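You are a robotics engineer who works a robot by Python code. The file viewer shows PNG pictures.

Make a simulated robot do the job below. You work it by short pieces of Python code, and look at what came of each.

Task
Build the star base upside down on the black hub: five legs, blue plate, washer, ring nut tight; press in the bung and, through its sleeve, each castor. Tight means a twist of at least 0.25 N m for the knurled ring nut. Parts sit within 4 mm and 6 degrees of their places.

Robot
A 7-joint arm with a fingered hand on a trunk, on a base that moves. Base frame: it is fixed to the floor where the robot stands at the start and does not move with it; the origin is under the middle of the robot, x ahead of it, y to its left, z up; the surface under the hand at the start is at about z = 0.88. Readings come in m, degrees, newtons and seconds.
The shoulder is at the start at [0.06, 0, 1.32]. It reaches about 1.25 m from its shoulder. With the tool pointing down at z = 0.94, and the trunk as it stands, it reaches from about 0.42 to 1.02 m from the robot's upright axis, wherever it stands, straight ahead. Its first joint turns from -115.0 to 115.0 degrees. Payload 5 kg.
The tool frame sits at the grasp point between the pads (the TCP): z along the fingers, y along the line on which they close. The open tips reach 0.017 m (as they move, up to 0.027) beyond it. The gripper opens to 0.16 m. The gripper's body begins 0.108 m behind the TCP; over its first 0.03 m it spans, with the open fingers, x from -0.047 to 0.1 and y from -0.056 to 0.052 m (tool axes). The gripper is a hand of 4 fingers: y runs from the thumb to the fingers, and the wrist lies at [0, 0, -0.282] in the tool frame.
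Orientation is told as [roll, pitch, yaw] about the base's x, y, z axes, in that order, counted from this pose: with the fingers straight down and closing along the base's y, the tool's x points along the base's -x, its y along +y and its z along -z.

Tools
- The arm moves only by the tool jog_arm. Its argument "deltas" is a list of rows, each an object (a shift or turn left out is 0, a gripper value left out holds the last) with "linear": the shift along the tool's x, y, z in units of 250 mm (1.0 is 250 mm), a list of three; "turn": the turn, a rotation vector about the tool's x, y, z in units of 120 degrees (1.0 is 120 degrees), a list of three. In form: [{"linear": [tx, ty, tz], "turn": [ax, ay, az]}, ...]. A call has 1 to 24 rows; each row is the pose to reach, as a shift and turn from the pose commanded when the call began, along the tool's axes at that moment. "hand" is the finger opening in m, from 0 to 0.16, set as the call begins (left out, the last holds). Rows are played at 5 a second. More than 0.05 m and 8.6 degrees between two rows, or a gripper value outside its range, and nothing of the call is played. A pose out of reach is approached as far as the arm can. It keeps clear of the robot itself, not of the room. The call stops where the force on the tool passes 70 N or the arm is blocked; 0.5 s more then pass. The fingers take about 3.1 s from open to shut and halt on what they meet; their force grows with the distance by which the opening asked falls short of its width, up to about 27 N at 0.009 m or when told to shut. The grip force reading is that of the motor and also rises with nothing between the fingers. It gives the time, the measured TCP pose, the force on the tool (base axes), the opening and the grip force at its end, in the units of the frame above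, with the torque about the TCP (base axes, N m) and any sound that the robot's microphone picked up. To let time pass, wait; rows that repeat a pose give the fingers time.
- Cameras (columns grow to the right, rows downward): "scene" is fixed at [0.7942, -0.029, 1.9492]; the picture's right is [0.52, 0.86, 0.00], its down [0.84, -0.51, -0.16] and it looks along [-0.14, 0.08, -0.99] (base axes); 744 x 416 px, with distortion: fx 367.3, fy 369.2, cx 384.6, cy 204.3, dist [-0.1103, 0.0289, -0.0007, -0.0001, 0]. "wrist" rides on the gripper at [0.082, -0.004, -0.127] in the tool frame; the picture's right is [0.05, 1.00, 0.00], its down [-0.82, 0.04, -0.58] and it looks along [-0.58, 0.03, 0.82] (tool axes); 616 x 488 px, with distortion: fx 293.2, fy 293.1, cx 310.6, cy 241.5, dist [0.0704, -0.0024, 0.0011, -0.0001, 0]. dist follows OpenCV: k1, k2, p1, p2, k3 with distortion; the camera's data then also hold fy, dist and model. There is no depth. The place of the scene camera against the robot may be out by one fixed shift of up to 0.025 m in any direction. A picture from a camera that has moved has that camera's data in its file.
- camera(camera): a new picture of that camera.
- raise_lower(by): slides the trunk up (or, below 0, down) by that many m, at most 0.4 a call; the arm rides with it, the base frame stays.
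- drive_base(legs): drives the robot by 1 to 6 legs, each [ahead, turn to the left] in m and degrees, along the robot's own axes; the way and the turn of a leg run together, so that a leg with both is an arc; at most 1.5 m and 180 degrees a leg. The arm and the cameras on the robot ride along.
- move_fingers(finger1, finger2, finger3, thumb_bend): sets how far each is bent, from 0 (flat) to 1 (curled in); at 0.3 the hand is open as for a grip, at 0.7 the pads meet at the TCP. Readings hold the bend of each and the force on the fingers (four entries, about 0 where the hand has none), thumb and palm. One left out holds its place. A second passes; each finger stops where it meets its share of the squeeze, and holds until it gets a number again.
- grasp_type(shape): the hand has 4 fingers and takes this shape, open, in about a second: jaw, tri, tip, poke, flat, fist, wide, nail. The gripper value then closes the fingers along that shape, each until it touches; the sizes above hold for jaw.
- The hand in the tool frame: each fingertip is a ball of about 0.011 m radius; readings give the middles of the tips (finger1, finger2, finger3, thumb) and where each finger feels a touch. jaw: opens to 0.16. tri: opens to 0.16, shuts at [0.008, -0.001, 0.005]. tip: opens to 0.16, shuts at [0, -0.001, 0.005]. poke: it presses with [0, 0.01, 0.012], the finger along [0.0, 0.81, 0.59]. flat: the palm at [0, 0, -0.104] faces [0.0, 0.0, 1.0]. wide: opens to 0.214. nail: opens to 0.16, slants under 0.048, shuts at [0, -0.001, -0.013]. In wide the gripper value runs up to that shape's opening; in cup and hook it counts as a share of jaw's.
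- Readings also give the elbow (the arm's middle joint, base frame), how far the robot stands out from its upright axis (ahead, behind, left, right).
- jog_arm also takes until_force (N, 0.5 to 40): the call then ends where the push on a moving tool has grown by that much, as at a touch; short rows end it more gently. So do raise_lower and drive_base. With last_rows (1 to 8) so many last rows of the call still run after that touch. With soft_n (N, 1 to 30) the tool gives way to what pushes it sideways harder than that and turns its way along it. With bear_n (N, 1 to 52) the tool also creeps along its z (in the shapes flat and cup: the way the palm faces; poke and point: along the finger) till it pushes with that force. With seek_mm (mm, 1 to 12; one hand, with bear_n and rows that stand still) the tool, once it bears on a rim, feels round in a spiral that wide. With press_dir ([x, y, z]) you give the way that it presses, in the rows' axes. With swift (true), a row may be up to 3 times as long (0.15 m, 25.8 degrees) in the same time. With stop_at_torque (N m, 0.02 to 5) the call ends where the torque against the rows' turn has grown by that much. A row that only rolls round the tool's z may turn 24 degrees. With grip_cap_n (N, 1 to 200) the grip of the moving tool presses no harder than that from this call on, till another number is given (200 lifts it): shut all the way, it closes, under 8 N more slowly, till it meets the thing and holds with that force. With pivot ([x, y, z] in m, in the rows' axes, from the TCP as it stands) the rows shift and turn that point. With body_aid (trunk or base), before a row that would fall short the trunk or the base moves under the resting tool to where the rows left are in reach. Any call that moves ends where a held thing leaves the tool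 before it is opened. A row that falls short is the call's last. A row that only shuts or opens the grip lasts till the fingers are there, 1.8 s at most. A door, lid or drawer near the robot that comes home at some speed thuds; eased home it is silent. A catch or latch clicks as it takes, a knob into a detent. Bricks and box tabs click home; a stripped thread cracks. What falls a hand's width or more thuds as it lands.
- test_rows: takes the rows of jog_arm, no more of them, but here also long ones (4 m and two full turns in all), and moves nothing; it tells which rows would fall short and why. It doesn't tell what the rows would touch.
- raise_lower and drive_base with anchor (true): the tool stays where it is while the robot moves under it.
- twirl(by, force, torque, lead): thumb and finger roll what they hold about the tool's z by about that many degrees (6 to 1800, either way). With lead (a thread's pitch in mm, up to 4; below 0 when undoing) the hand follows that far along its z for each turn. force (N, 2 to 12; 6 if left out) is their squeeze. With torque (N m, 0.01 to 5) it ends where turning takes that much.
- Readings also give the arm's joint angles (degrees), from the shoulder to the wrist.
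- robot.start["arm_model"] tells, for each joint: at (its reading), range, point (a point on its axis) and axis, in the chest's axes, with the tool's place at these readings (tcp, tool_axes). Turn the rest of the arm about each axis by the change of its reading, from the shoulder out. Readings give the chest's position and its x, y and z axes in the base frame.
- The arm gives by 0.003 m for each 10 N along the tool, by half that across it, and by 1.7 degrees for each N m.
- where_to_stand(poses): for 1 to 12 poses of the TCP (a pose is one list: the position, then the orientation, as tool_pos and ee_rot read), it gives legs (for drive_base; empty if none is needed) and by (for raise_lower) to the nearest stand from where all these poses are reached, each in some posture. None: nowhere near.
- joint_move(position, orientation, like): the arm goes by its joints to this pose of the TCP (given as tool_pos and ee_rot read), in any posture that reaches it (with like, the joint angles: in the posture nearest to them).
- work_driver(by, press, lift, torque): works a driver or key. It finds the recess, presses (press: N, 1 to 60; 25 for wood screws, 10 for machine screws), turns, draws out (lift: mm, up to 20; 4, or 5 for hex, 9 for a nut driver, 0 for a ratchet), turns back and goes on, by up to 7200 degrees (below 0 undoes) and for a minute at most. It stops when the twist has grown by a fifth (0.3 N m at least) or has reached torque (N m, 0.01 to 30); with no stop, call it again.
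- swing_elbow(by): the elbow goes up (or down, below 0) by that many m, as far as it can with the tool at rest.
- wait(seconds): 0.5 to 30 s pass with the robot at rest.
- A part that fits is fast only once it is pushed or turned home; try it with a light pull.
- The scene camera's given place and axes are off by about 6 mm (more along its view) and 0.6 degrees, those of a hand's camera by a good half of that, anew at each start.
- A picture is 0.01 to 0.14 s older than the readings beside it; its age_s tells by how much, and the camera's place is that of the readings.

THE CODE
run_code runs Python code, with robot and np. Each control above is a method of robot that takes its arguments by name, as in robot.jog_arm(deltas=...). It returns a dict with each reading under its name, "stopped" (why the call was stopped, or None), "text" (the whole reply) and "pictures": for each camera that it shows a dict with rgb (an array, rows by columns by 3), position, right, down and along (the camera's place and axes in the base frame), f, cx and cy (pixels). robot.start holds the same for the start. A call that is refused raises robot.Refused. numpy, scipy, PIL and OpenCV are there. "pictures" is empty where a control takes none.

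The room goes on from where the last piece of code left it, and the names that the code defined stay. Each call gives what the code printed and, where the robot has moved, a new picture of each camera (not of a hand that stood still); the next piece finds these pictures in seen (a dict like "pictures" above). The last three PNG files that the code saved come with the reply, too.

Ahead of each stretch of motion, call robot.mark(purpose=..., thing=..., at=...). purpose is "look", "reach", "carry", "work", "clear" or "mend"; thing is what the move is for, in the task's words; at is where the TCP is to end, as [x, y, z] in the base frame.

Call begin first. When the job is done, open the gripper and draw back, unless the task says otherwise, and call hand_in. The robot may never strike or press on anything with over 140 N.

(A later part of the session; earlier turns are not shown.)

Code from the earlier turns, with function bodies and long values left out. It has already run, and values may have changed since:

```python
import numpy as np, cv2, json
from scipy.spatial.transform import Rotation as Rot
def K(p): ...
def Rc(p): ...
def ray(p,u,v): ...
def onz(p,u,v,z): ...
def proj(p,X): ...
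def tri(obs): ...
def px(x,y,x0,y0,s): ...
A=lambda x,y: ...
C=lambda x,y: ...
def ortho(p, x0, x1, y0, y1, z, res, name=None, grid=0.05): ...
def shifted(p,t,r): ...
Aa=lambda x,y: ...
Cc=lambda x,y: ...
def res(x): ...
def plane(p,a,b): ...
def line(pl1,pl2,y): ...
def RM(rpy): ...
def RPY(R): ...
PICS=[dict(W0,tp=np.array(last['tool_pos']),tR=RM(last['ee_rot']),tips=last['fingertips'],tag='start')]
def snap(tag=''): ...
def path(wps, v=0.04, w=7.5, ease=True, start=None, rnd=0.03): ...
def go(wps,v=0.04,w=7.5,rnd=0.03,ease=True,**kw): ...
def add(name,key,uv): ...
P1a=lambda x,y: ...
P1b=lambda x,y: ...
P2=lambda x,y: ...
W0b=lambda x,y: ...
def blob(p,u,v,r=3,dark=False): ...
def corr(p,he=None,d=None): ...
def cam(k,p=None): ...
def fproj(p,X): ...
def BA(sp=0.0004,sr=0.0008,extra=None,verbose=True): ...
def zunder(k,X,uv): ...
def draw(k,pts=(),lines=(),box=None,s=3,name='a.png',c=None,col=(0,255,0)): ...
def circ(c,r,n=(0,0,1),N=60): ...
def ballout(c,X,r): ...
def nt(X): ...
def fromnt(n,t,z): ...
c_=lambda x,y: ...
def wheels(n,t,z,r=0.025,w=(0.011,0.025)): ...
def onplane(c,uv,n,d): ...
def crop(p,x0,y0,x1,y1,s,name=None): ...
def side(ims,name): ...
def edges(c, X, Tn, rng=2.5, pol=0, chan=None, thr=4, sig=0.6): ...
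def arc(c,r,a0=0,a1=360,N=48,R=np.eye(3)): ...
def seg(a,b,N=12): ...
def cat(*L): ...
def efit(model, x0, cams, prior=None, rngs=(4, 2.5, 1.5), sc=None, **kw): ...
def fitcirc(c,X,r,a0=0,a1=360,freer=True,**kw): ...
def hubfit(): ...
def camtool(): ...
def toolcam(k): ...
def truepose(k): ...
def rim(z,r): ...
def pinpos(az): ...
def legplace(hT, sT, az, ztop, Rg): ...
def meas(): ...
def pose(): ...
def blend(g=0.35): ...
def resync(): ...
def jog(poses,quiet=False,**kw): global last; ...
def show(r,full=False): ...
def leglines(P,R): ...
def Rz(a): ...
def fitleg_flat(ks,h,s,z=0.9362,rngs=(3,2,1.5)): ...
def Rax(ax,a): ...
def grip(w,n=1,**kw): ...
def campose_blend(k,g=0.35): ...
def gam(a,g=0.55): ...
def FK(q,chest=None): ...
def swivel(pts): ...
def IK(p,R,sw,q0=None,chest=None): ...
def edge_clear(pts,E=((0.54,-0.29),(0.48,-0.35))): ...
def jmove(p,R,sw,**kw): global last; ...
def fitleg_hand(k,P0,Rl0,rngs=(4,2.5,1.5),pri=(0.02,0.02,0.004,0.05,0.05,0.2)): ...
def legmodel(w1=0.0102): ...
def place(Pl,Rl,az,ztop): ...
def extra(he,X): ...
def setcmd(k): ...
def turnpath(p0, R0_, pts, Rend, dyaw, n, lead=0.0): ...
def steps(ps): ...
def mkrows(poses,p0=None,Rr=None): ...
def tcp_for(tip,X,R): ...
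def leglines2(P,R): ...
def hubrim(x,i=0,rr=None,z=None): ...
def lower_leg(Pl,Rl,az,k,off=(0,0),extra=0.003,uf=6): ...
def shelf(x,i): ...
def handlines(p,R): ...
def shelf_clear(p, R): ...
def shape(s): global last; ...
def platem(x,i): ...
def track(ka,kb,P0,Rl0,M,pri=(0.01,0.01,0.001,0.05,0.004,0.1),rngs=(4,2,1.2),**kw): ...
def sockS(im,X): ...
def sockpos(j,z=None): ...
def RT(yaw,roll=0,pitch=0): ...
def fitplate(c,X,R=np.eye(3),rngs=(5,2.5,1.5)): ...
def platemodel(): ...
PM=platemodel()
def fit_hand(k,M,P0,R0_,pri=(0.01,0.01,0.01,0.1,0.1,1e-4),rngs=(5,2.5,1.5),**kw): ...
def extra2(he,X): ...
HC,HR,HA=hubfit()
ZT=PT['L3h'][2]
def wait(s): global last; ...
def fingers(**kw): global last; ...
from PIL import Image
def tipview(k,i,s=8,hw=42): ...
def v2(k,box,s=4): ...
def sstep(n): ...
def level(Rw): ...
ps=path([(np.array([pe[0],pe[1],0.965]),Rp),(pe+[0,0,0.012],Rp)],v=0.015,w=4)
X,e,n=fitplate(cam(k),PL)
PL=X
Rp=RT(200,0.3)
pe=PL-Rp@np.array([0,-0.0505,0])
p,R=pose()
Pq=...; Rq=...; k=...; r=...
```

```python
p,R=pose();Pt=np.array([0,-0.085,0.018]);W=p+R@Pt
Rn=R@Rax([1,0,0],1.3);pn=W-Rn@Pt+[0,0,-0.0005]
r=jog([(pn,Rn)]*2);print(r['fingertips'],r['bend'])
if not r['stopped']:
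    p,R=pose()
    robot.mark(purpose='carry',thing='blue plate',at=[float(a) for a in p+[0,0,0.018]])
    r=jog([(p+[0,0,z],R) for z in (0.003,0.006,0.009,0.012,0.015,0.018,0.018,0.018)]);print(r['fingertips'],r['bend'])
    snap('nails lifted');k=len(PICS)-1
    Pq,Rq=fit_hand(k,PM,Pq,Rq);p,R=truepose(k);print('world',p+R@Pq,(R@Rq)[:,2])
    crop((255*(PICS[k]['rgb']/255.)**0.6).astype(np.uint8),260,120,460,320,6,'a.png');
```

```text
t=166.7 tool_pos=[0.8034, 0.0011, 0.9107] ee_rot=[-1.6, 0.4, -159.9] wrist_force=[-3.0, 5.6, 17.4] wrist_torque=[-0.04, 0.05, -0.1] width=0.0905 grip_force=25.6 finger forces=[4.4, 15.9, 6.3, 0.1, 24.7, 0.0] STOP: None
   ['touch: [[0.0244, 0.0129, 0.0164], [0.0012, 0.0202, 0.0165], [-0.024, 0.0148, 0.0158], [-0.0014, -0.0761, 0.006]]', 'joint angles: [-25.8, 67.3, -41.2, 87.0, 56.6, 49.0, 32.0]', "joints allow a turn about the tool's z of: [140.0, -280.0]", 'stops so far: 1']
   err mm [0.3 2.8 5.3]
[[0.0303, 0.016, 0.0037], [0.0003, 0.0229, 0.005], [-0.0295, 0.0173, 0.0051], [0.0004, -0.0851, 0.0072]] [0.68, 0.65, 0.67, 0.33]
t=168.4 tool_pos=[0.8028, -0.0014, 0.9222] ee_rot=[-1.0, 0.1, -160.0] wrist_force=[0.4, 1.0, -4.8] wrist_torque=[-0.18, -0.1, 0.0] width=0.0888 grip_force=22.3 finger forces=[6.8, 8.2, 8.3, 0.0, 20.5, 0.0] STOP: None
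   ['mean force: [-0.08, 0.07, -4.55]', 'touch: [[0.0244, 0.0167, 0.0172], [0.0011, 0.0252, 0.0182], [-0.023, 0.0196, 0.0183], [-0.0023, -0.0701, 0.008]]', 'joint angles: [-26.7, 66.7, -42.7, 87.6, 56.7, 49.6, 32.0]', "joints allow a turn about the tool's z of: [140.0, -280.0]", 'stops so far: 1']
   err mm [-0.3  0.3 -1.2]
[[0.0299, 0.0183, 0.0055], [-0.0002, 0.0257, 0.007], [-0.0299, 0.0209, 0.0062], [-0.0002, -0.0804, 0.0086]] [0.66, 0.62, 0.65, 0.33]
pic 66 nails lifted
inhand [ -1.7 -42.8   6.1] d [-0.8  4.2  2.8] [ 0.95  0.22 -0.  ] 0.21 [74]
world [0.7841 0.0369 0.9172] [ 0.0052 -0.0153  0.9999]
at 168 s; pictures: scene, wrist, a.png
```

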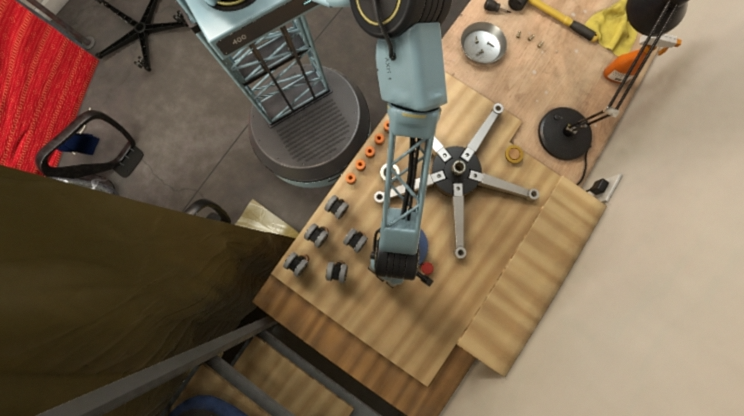

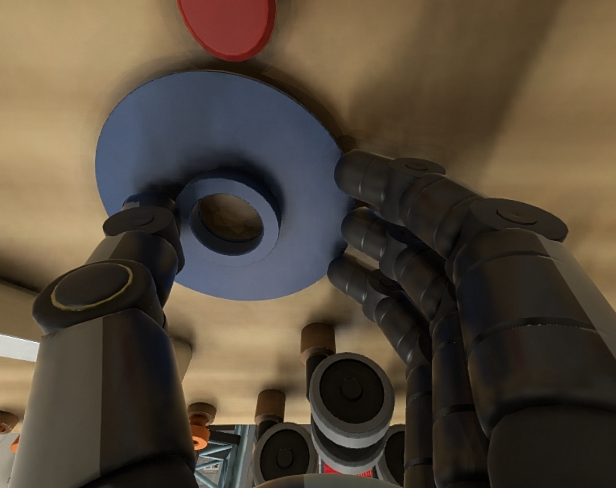

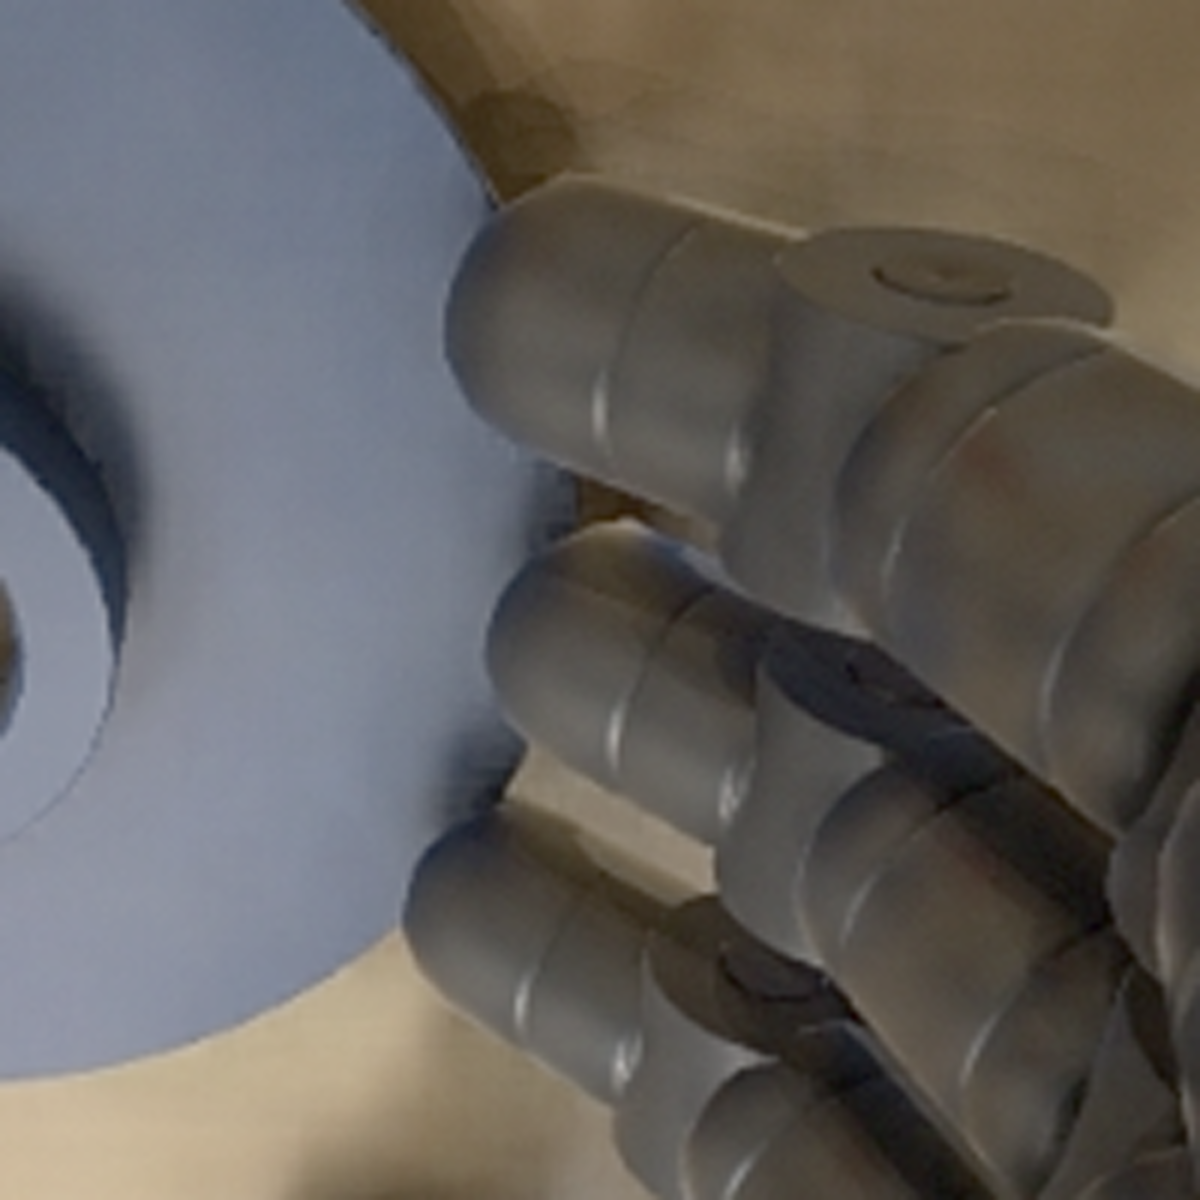

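```python
Pq,Rq=fit_hand(66,PM,Pq,Rq,rngs=(3,2,1.5))
setcmd(66);p,R=pose();W0=p+R@Pq;Lv=Rot.from_matrix(level(R@Rq)).as_rotvec()
d=W0[:2]-HC[:2];d/=np.linalg.norm(d)
W1=np.r_[HC[:2]+d*0.125,0.966]
n=13;s=sstep(n);ps=[]
for i,a in enumerate(s):
    W=W0+(W1-W0)*a;W[2]=W0[2]+(W1[2]-W0[2])*a**1.3
    Rn=Rz(8*a)@Rot.from_rotvec(Lv*a).as_matrix()@R;ps.append((W-Rn@Pq,Rn))
    print(np.round(W,3),round(np.linalg.norm(W[:2]-HC[:2]),3))
print(steps(ps))
robot.mark(purpose='carry',thing='blue plate',at=[float(a) for a in ps[-1][0]])
r=jog(ps);print(r['fingertips'],r['bend'])
snap('nails mid');k=len(PICS)-1
if not r['stopped']:
    Pq2,Rq2=track(66,k,Pq,Rq,PM,pri=(0.01,0.01,0.01,0.05,0.05,1e-4));p,R=truepose(k);print('world',p+R@Pq2,(R@Rq2)[:,2])
crop((255*(PICS[k]['rgb']/255.)**0.6).astype(np.uint8),260,120,460,320,6,'a.png');
```

```text
inhand [ -1.8 -42.7   6.3] d [-0.1  0.   0.3] [-1.39 -0.78 -0.  ] 0.18 [112]
[0.783 0.039 0.917] 0.258
[0.782 0.042 0.918] 0.254
[0.779 0.049 0.919] 0.247
[0.775 0.059 0.922] 0.235
[0.769 0.073 0.927] 0.22
[0.762 0.09  0.933] 0.202
[0.754 0.108 0.941] 0.183
[0.747 0.124 0.948] 0.165
[0.741 0.138 0.955] 0.149
[0.737 0.149 0.96 ] 0.138
[0.734 0.155 0.963] 0.131
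[0.732 0.159 0.965] 0.127
[0.732 0.161 0.966] 0.125
(np.float64(0.020452601720553562), np.float64(1.137732942993106))
t=171.5 tool_pos=[0.7564, 0.1242, 0.9701] ee_rot=[-2.1, -0.4, -151.8] wrist_force=[0.1, 0.3, -5.2] wrist_torque=[-0.21, -0.1, -0.03] width=0.0883 grip_force=21.2 finger forces=[6.4, 7.9, 8.4, 0.0, 20.1, 0.1] STOP: None
   ['touch: [[0.0242, 0.0175, 0.0177], [0.0019, 0.0247, 0.019], [-0.024, 0.0198, 0.0184], [-0.0015, -0.0705, 0.0095]]', 'joint angles: [-37.9, 59.6, -42.2, 94.7, 53.2, 49.3, 33.3]', "joints allow a turn about the tool's z of: [150.0, -290.0]", 'stops so far: 1']
   err mm [ 2.9  0.5 -1.1]
[[0.0299, 0.0183, 0.0055], [-0.0002, 0.0257, 0.007], [-0.0299, 0.0209, 0.0062], [-0.0002, -0.0804, 0.0086]] [0.66, 0.62, 0.65, 0.33]
pic 67 nails mid
track [-0.2 -0.1  0.4] [-0.39 -0.23  0.  ] 0.1735907318071221 [107]
world [0.7321 0.1611 0.966 ] [ 0.0058 -0.0007  1.    ]
at 171 s; pictures: scene, wrist, a.png
```

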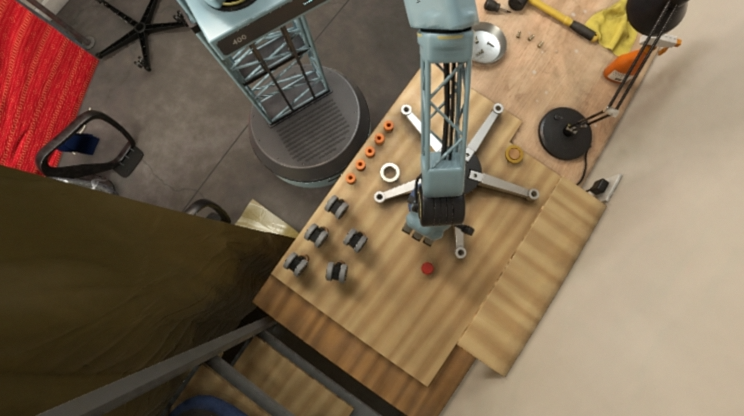

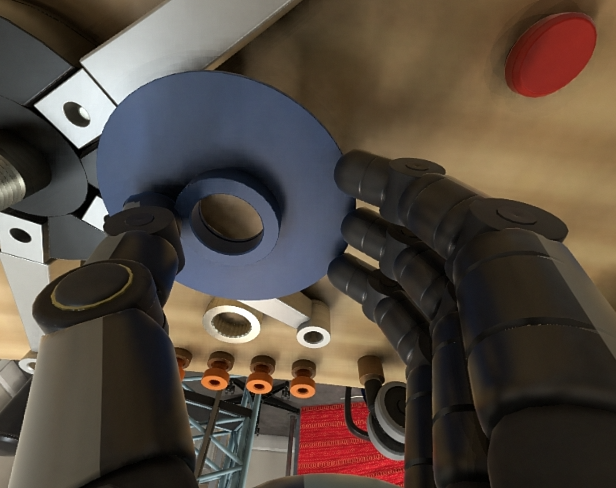

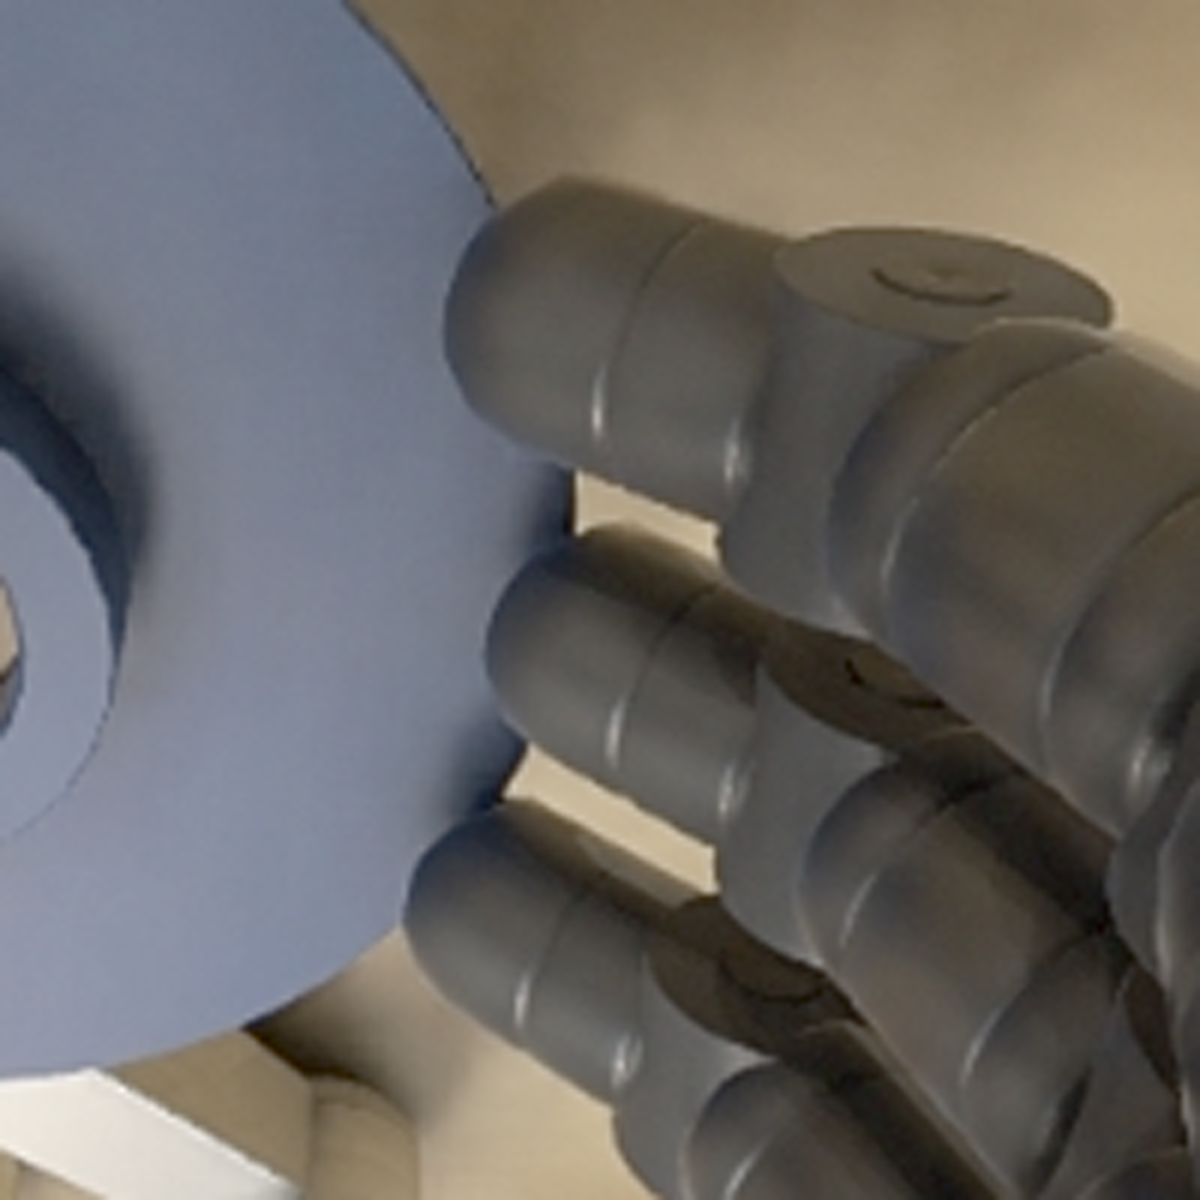

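```python
Pq,Rq=Pq2,Rq2
draw(67,pts=[np.r_[HC[:2]+HR*np.array([np.cos(np.radians(a)),np.sin(np.radians(a))]),ZT] for a in HA+72*np.arange(5)],lines=[arc([HC[0],HC[1],0.9678],0.0172)[0],arc([HC[0],HC[1],ZT],0.0172)[0]],box=(0,40,200,290),s=4,name='b.png')
setcmd(67);p,R=pose();W0=p+R@Pq;Lv=Rot.from_matrix(level(R@Rq)).as_rotvec()
W1=np.r_[HC[:2],0.9925]
n=14;s=sstep(n);ps=[]
for i,a in enumerate(s):
    u=min(1,(i+1)/6);zz=u-np.sin(2*np.pi*u)/(2*np.pi)*0.6
    W=W0+(W1-W0)*a;W[2]=W0[2]+(W1[2]+0.004-W0[2])*zz-0.004*a**3
    Rn=Rz(8*a)@Rot.from_rotvec(Lv*a).as_matrix()@R;ps.append((W-Rn@Pq,Rn))
    print(np.round(W,3),round(np.linalg.norm(W[:2]-HC[:2]),3))
robot.mark(purpose='carry',thing='blue plate',at=[float(a) for a in ps[-1][0]])
r=jog(ps);print(r['fingertips'],r['bend'])
snap('plate over tube');k=len(PICS)-1
if not r['stopped']:
    Pq2,Rq2=track(67,k,Pq,Rq,PM,pri=(0.01,0.01,0.01,0.05,0.05,1e-4));p,R=truepose(k);print('world',p+R@Pq2,(R@Rq2)[:,2])
    draw(k,lines=[arc([HC[0],HC[1],0.9678],0.0172)[0],arc([HC[0],HC[1],0.9678],0.0127)[0]],box=(160,150,310,290),s=8,c=dict(cam(k),rgb=(255*(PICS[k]['rgb']/255.)**0.6).astype(np.uint8)));
```

```text
[0.731 0.163 0.969] 0.123
[0.73  0.165 0.974] 0.12
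[0.728 0.171 0.981] 0.115
[0.725 0.179 0.989] 0.106
[0.72  0.19  0.994] 0.093
[0.714 0.204 0.996] 0.079
[0.708 0.218 0.996] 0.062
[0.701 0.233 0.995] 0.046
[0.695 0.247 0.995] 0.031
[0.691 0.258 0.994] 0.019
[0.687 0.266 0.993] 0.01
[0.685 0.272 0.993] 0.005
[0.684 0.274 0.993] 0.002
[0.683 0.276 0.992] 0.0
t=174.5 tool_pos=[0.7116, 0.2428, 0.9963] ee_rot=[-1.9, 0.1, -143.9] wrist_force=[-0.5, 0.1, -5.3] wrist_torque=[-0.14, -0.13, -0.01] width=0.0742 grip_force=19.5 finger forces=[0.0, 8.8, 11.0, 0.1, 18.8, 0.0] STOP: None
   ['touch: [-, [0.0022, 0.0284, 0.0203], [-0.024, 0.0228, 0.0192], [-0.0019, -0.0657, 0.0087]]', 'joint angles: [-48.6, 55.9, -41.8, 97.3, 50.7, 48.4, 36.5]', "joints allow a turn about the tool's z of: [150.0, -290.0]", 'stops so far: 1']
   err mm [ 1.5  0.4 -1.4]
[[0.0294, 0.0071, 0.0005], [-0.0001, 0.0292, 0.0077], [-0.0299, 0.0242, 0.0072], [0.0002, -0.0762, 0.0095]] [0.72, 0.6, 0.63, 0.34]
pic 68 plate over tube
track [0.2 3.7 1. ] [-0.1   2.09  0.  ] 0.19781658351053447 [85]
world [0.6861 0.2742 0.9896] [0.0311 0.0113 0.9995]
at 175 s; pictures: scene, wrist, b.png, a.png
```

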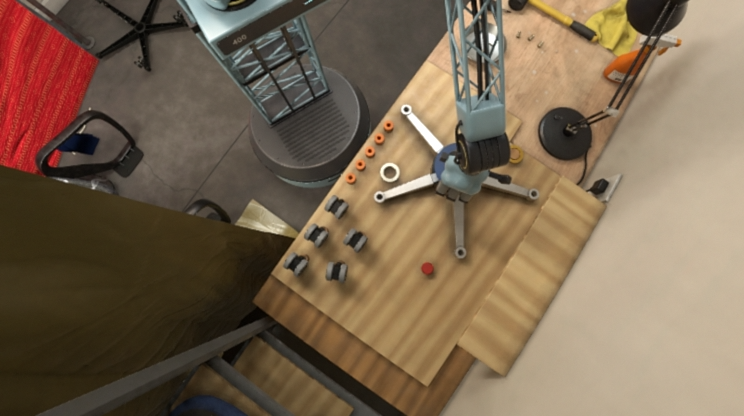

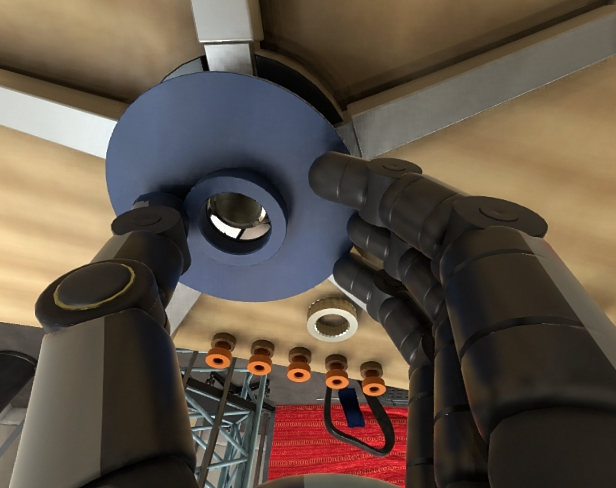

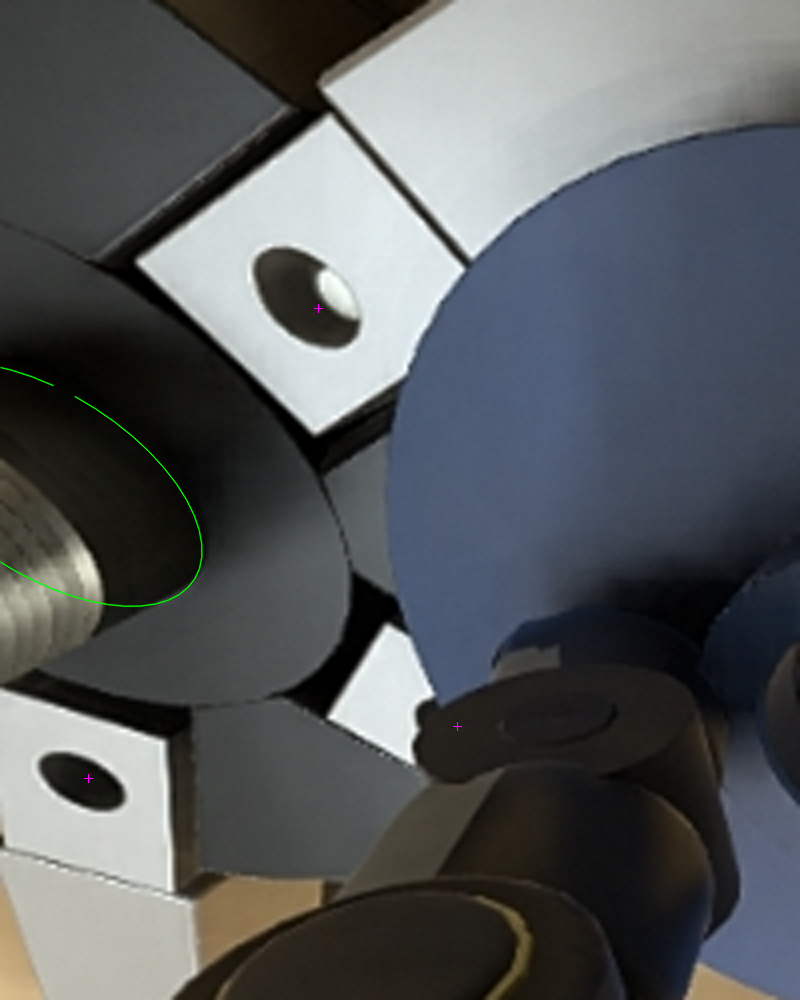

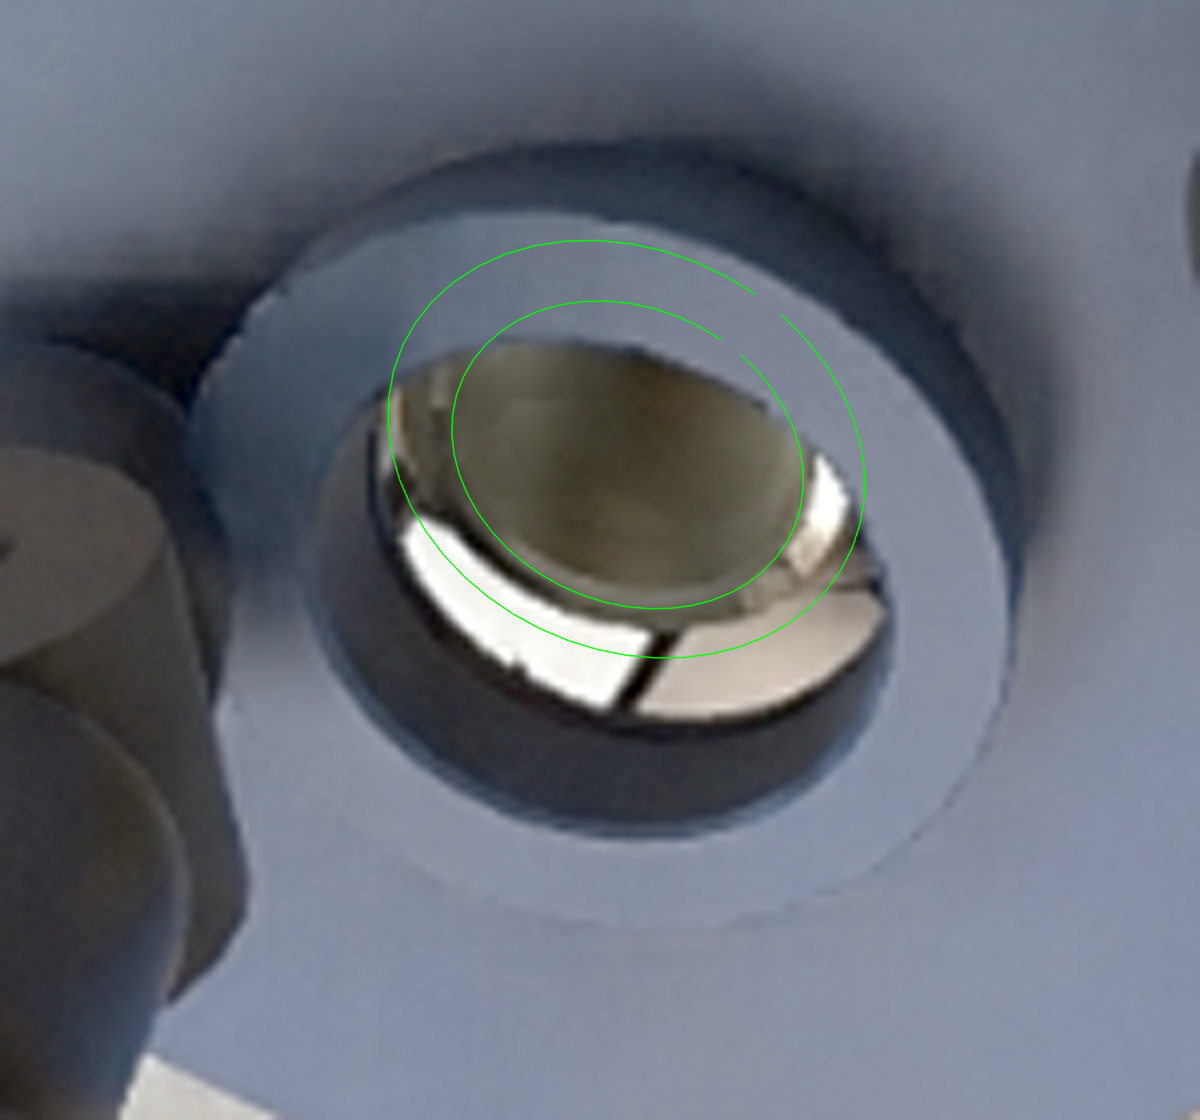

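```python
Pq,Rq=fit_hand(68,PM,Pq2,Rq2,rngs=(3,2,1.5))
c=cam(68);Xt,rr,e,n=fitcirc(c,np.array([HC[0]+0.0016,HC[1]+0.0012,0.9678]),0.0127,a0=130,a1=300,freer=False,rngs=(2,1.5,1));print('tube',Xt,rr,e,n)
setcmd(68);p,R=pose();W0=p+R@Pq;print(W0,(R@Rq)[:,2],R.T@(Xt-W0))
Lv=Rot.from_matrix(level(R@Rq)).as_rotvec()
W1=np.r_[HC[:2]+[0.0011,0.0008],W0[2]-0.004]
ps=[]
for a in sstep(4):
    Rn=Rot.from_rotvec(Lv*a).as_matrix()@R;ps.append((W0+(W1-W0)*a-Rn@Pq,Rn))
r=jog(ps);print(r['fingertips'],r['bend'])
snap('plate at mouth');k=len(PICS)-1
if not r['stopped']:
    Pq2,Rq2=track(68,k,Pq,Rq,PM,pri=(0.01,0.01,0.01,0.05,0.05,1e-4));p,R=truepose(k);print('world',p+R@Pq2,(R@Rq2)[:,2])
    draw(k,lines=[arc([HC[0],HC[1],0.9678],0.015)[0],arc([HC[0],HC[1],0.9678],0.0127)[0],p+(Pq2+arc([0,0,-0.017],0.018)[0]@Rq2.T)@R.T],box=(160,150,310,290),s=8,c=dict(cam(k),rgb=(255*(PICS[k]['rgb']/255.)**0.6).astype(np.uint8)));
```

```text
inhand [ -1.6 -38.9   7.5] d [ 0.2  0.2 -0.3] [ 0.14 -0.06 -0.  ] 0.15 [112]
tube [0.6844 0.2769 0.9678] 0.0127 0.11049344917921954 [30]
[0.6864 0.2741 0.9898] [0.0306 0.0087 0.9995] [ 0.0001 -0.0026  0.0221]
t=175.8 tool_pos=[0.7101, 0.2462, 0.9932] ee_rot=[-1.1, 1.8, -143.9] wrist_force=[0.7, 0.5, -4.9] wrist_torque=[-0.15, -0.13, 0.01] width=0.0742 grip_force=19.1 finger forces=[0.0, 8.7, 11.0, 0.0, 18.8, 0.0] STOP: None
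   ['touch: [-, [0.0027, 0.0274, 0.019], [-0.0239, 0.0233, 0.019], [-0.0021, -0.066, 0.0092]]', 'joint angles: [-49.7, 55.9, -42.2, 99.1, 53.5, 46.0, 34.5]', "joints allow a turn about the tool's z of: [150.0, -290.0]", 'stops so far: 1']
   err mm [1.8 0.3 0.7]
[[0.0294, 0.0071, 0.0005], [-0.0001, 0.0292, 0.0077], [-0.0299, 0.0242, 0.0072], [0.0002, -0.0762, 0.0095]] [0.72, 0.6, 0.63, 0.34]
pic 69 plate at mouth
track [-0.  0.  0.] [0.01 0.01 0.  ] 0.07260762980243288 [115]
world [0.684  0.275  0.9868] [-0.0025  0.0013  1.    ]
at 176 s; pictures: scene, wrist, a.png
```

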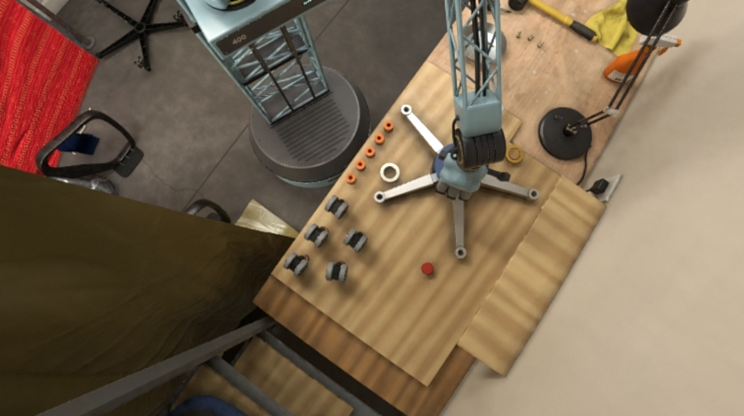

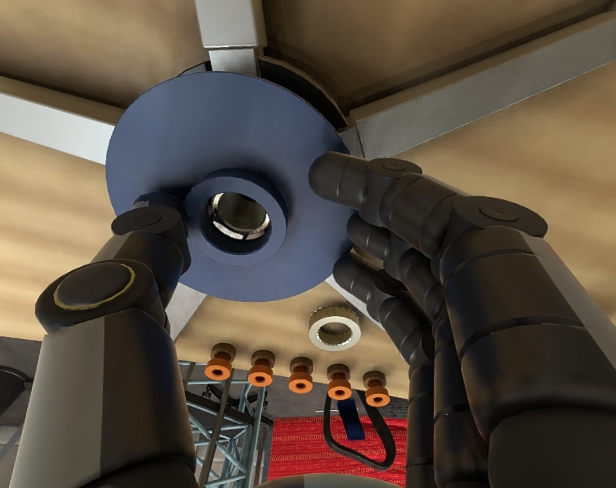

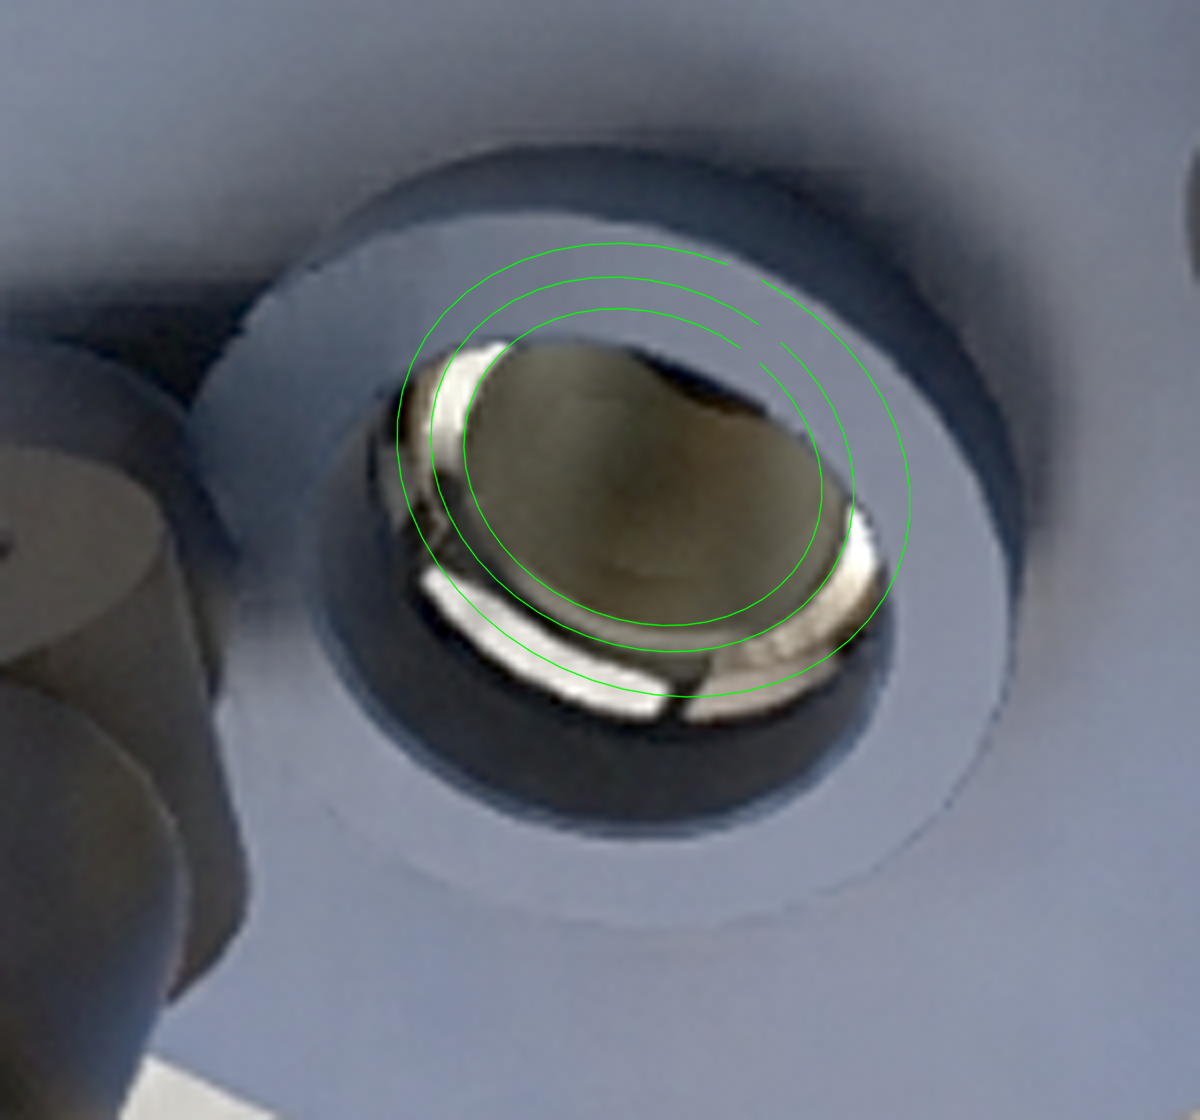

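```python
Pq,Rq=Pq2,Rq2
setcmd(69);p,R=pose();d=R@np.array([-0.0007,-0.0007,0]);d[2]=0
zs=[0.002,0.005,0.009,0.013,0.018,0.023,0.028,0.032,0.036,0.039,0.0415,0.044]
robot.mark(purpose='carry',thing='blue plate',at=[float(a) for a in p+d-[0,0,0.039]])
r=jog([(p+d-[0,0,z],R) for z in zs],until_force=6);print(r['fingertips'],r['bend'])
snap('plate down');k=len(PICS)-1
Pq2,Rq2=fit_hand(k,PM,Pq,Rq);p,R=truepose(k);print('world',p+R@Pq2,(R@Rq2)[:,2])
```

```text
t=178.7 tool_pos=[0.7086, 0.2466, 0.9555] ee_rot=[-1.2, 1.8, -143.9] wrist_force=[-0.6, -0.2, -3.8] wrist_torque=[-0.09, -0.11, 0.0] width=0.0736 grip_force=19.7 finger forces=[0.0, 8.9, 10.4, 0.1, 18.9, 0.2] STOP: stopped in row 12: the force on the tool changed by as much as was asked; the commanded pose now lies on the row's line, as far along as the tool got
   ['touch: [-, [0.0017, 0.0289, 0.0198], [-0.0234, 0.024, 0.0189], [-0.0023, -0.0662, 0.0092]]', 'joint angles: [-47.9, 58.3, -39.4, 98.6, 55.2, 43.3, 33.2]', "joints allow a turn about the tool's z of: [150.0, -290.0]", 'stops so far: 1', "stopped in row 12: the force on the tool changed by as much as was asked; the commanded pose now lies on the row's line, as far along as the tool got"]
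   err mm [1.4 2.1 5.9]
[[0.0294, 0.0071, 0.0005], [-0.0001, 0.0292, 0.0077], [-0.0299, 0.0242, 0.0072], [0.0, -0.0746, 0.01]] [0.72, 0.6, 0.63, 0.34]
pic 70 plate down
inhand [ -1.4 -38.5   7.6] d [0.2 0.4 0.1] [ 0.08  0.33 -0.  ] 0.24 [88]
world [0.6837 0.2777 0.949 ] [0.0032 0.0002 1.    ]
at 179 s; pictures: scene, wrist
```

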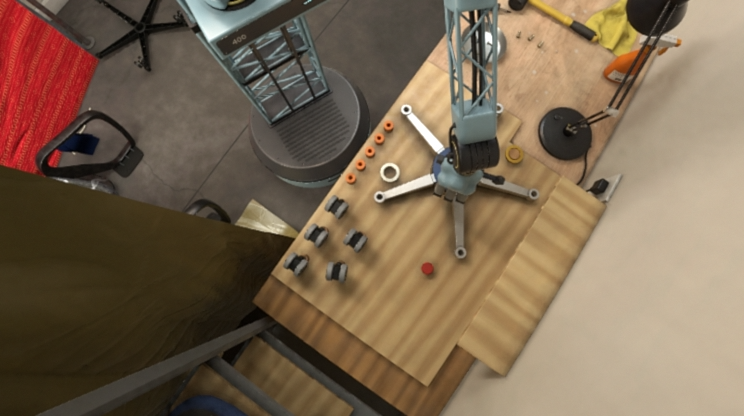

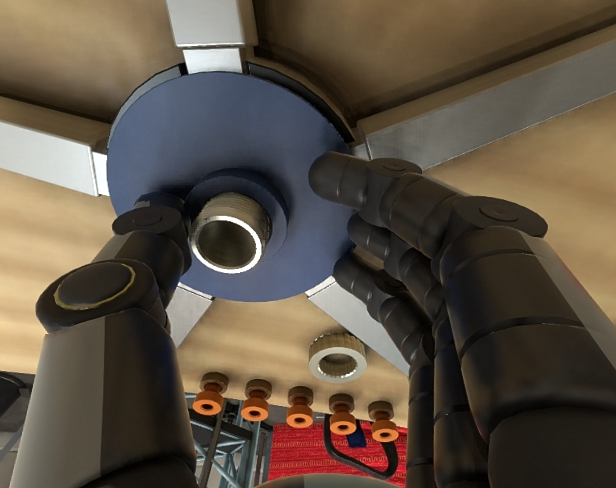

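```python
robot.mark(purpose='clear',thing='blue plate',at=[0.709,0.247,0.99])
r=fingers(finger1=0.66,finger2=0.55,finger3=0.58,thumb_bend=0.3)
snap('plate released');k=len(PICS)-1
Pq2,Rq2=fit_hand(k,PM,Pq2,Rq2);p,R=truepose(k);print('world',p+R@Pq2,(R@Rq2)[:,2])
WS=np.array([0.7295,0.4584,0.906]);L=[]
for i in range(len(PICS)):
    c=cam(i);v=WS-c['position']
    if v@c['along']>0.05:
        u=fproj(c,WS[None])[0]
        if 25<u[0]<590 and 25<u[1]<463: L.append((i,u.round().astype(int),round(np.linalg.norm(v),2),round(np.degrees(np.arcsin(-v[2]/np.linalg.norm(v))))))
print(L)
ims=[]
for i,u,d,el in L[:15]:
    h=int(0.05*293/d);im=np.pad(PICS[i]['rgb'],((100,100),(100,100),(0,0)))
    a=cv2.resize(im[100+u[1]-h:100+u[1]+h,100+u[0]-h:100+u[0]+h],(380,380),interpolation=cv2.INTER_CUBIC);a=(255*(a/255.)**0.7).astype(np.uint8);cv2.putText(a,str(i),(5,25),0,0.8,(0,255,0),2);ims.append(a)
while len(ims)%5: ims.append(ims[0]*0)
Image.fromarray(np.vstack([np.hstack(ims[i:i+5]) for i in range(0,len(ims),5)])).save('a.png')
```

```text
t=179.9 tool_pos=[0.7086, 0.2466, 0.9553] ee_rot=[-1.1, 2.0, -144.0] wrist_force=[0.0, -0.8, 0.0] wrist_torque=[0.0, 0.03, 0.02] width=0.1032 grip_force=0.1 finger forces=[0.1, 0.0, 0.0, 0.1, 0.0, 0.0] STOP: None
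   ['mean force: [-0.32, 1.47, -0.11]', 'joint angles: [-47.9, 58.2, -39.3, 98.8, 55.3, 42.8, 33.1]', 'stops so far: 1']
   tips [[0.0299, 0.0174, 0.0065], [-0.0001, 0.0397, 0.0075], [-0.03, 0.0348, 0.0073], [0.0009, -0.0954, 0.0027]] [0.66, 0.55, 0.57, 0.27]
pic 71 plate released
inhand [ -1.4 -38.    7.4] d [-0.   0.5 -0.2] [-0.06  0.19  0.  ] 0.15 [93]
world [0.683  0.2758 0.9488] [0.0022 0.0012 1.    ]
[(0, array([467, 145]), np.float64(0.47), 59), (1, array([555, 210]), np.float64(0.53), 43), (6, array([456, 218]), np.float64(0.24), 50), (7, array([490, 258]), np.float64(0.21), 42), (8, array([489, 259]), np.float64(0.21), 42), (14, array([461, 355]), np.float64(0.39), 28), (15, array([482, 396]), np.float64(0.37), 22), (16, array([483, 397]), np.float64(0.37), 22), (20, array([296, 439]), np.float64(0.63), 22), (21, array([155, 206]), np.float64(0.26), 48), (22, array([121, 240]), np.float64(0.22), 40), (23, array([117, 242]), np.float64(0.22), 39), (27, array([129, 331]), np.float64(0.38), 30), (28, array([116, 352]), np.float64(0.37), 26), (29, array([ 99, 374]), np.float64(0.36), 23), (30, array([102, 377]), np.float64(0.36), 23), (36, array([104, 427]), np.float64(0.58), 21), (37, array([292, 432]), np.float64(0.43), 26), (38, array([288, 454]), np.float64(0.42), 23)]
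at 180 s; pictures: scene, wrist, a.png
```

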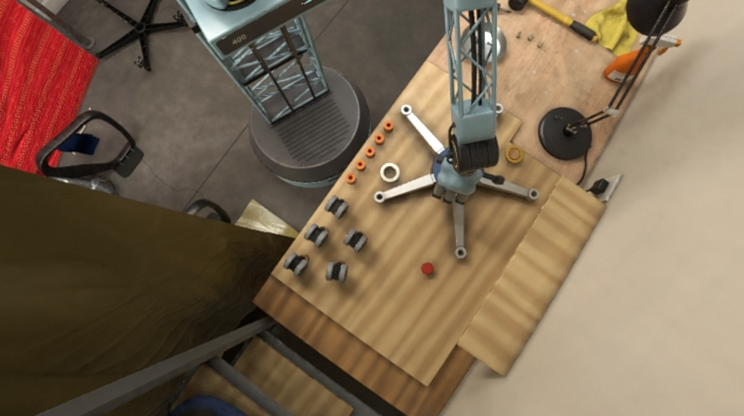

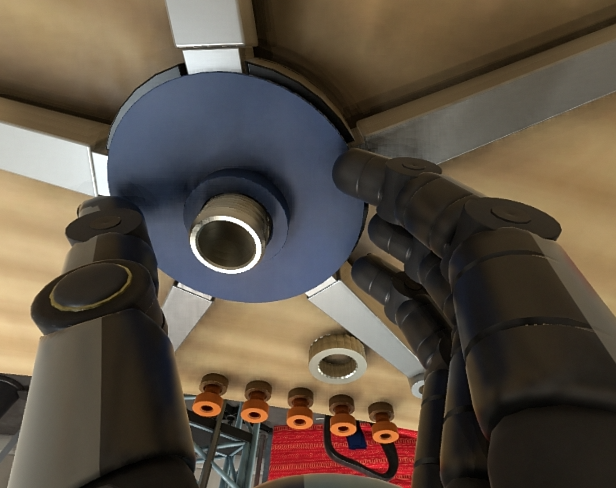

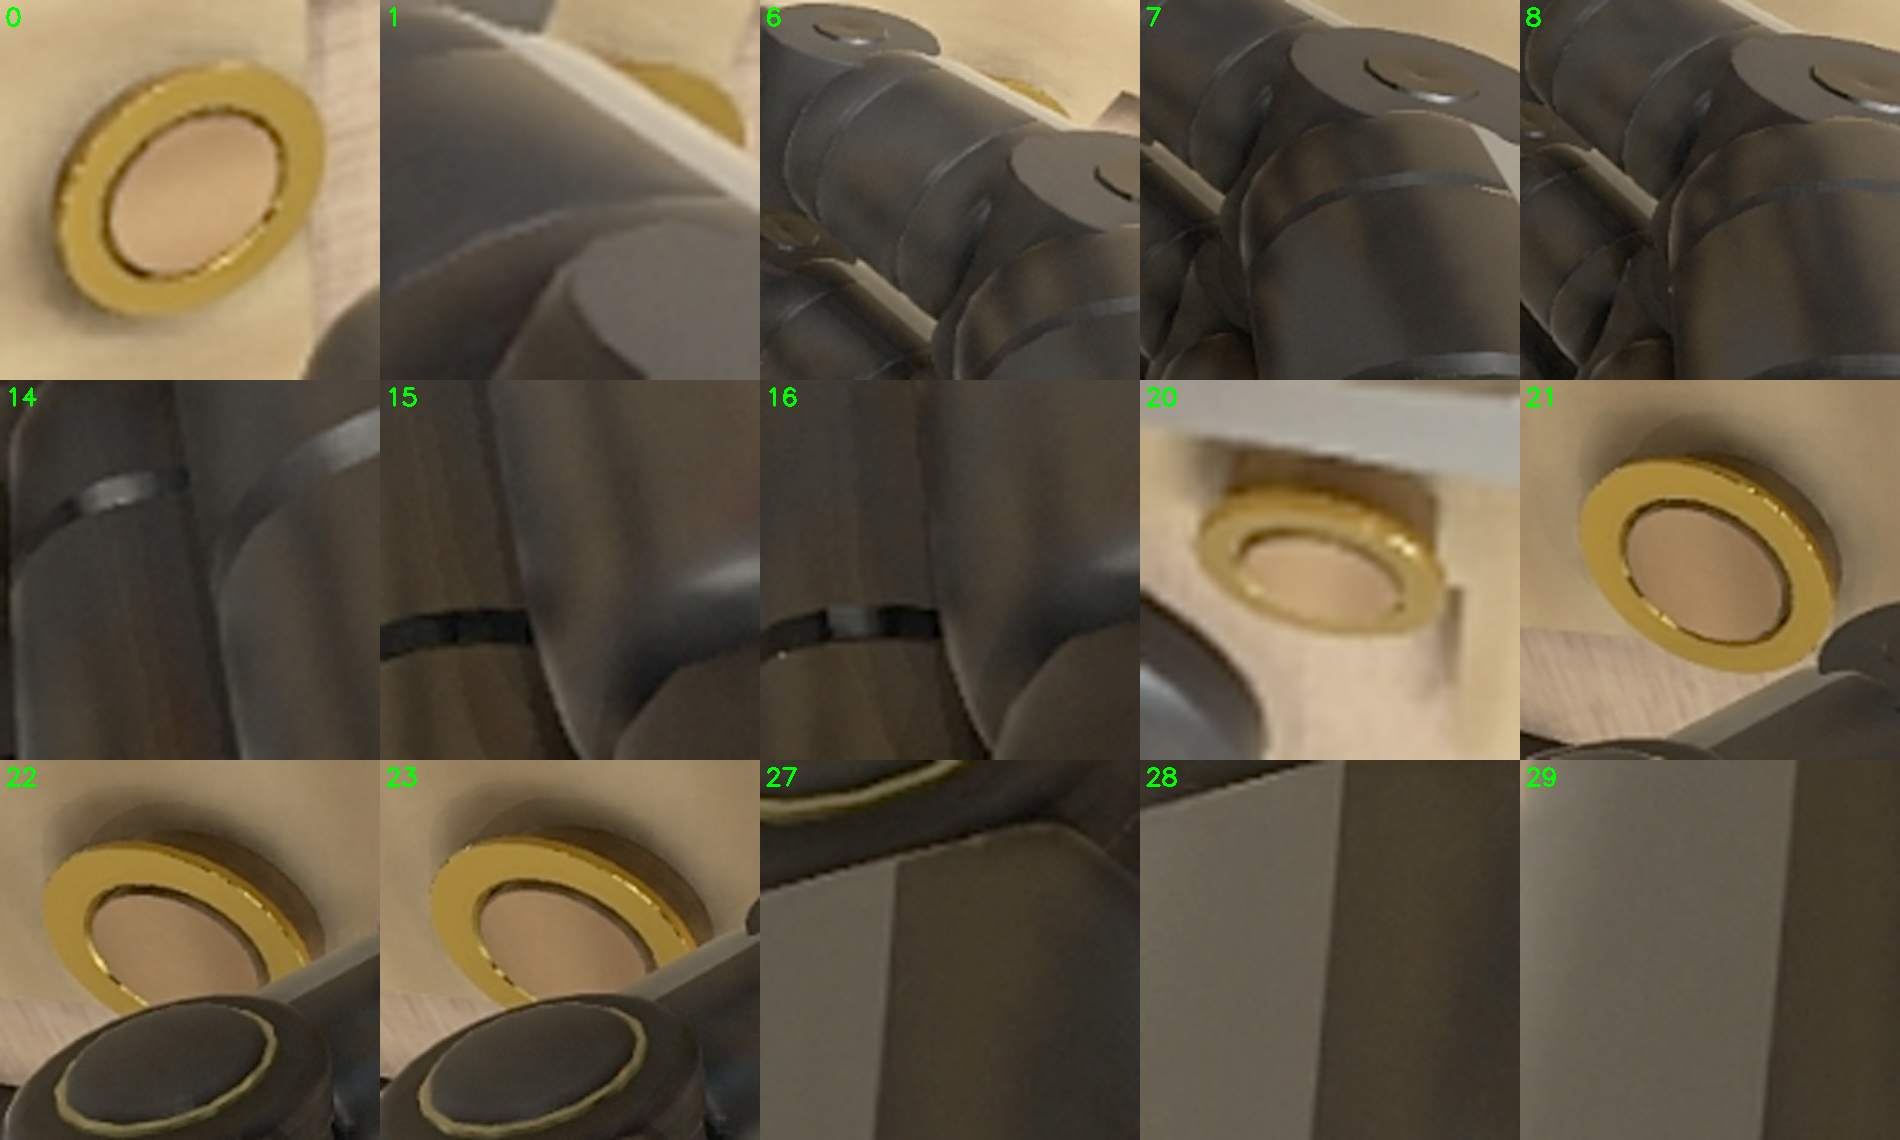

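```python
sc=robot.camera(camera='scene')['pictures']['scene']
cams=[cam(0),cam(21),cam(22),cam('S',sc),cam(20)]
def wm(x,i):
    o=x[5+2*i:7+2*i];C=[x[0]+o[0],x[1]+o[1],x[2]];return cat(arc(C,x[3]),arc(C,x[4]))
x0=np.r_[0.7295,0.4584,0.906,0.027,0.018,np.zeros(10)]
x,e,n=efit(wm,x0,cams,prior=[.1]*5+[0.002]*10,rngs=(4,3,2,1.5,1.2));print(x.round(4),e,n)
ims=[]
for i,c in enumerate(cams):
    C=np.r_[x[:2]+x[5+2*i:7+2*i],x[2]];u=fproj(c,C[None])[0].round().astype(int);h=[40,55,66,20,24][i]
    a=draw(0,lines=[arc(C,x[3])[0],arc(C,x[4])[0],arc(np.r_[C[:2],0.8925],x[3]-0.003)[0]],box=(u[0]-h,u[1]-h,u[0]+h,u[1]+h),s=int(600/(2*h))+1,name=None,c=c);ims.append(cv2.resize(a,(600,600)))
Image.fromarray(np.vstack([np.hstack(ims[:3]),np.hstack(ims[3:]+[ims[0]*0])])).save('a.png')
```

```text
[ 0.7292  0.4573  0.9093  0.0266  0.0186 -0.0004 -0.0013 -0.0002 -0.0004  0.0005  0.001  -0.0003 -0.0001  0.0011  0.0011] 0.2204053644827725 [79, 88, 66, 72, 64]
at 180 s; pictures: a.png
```

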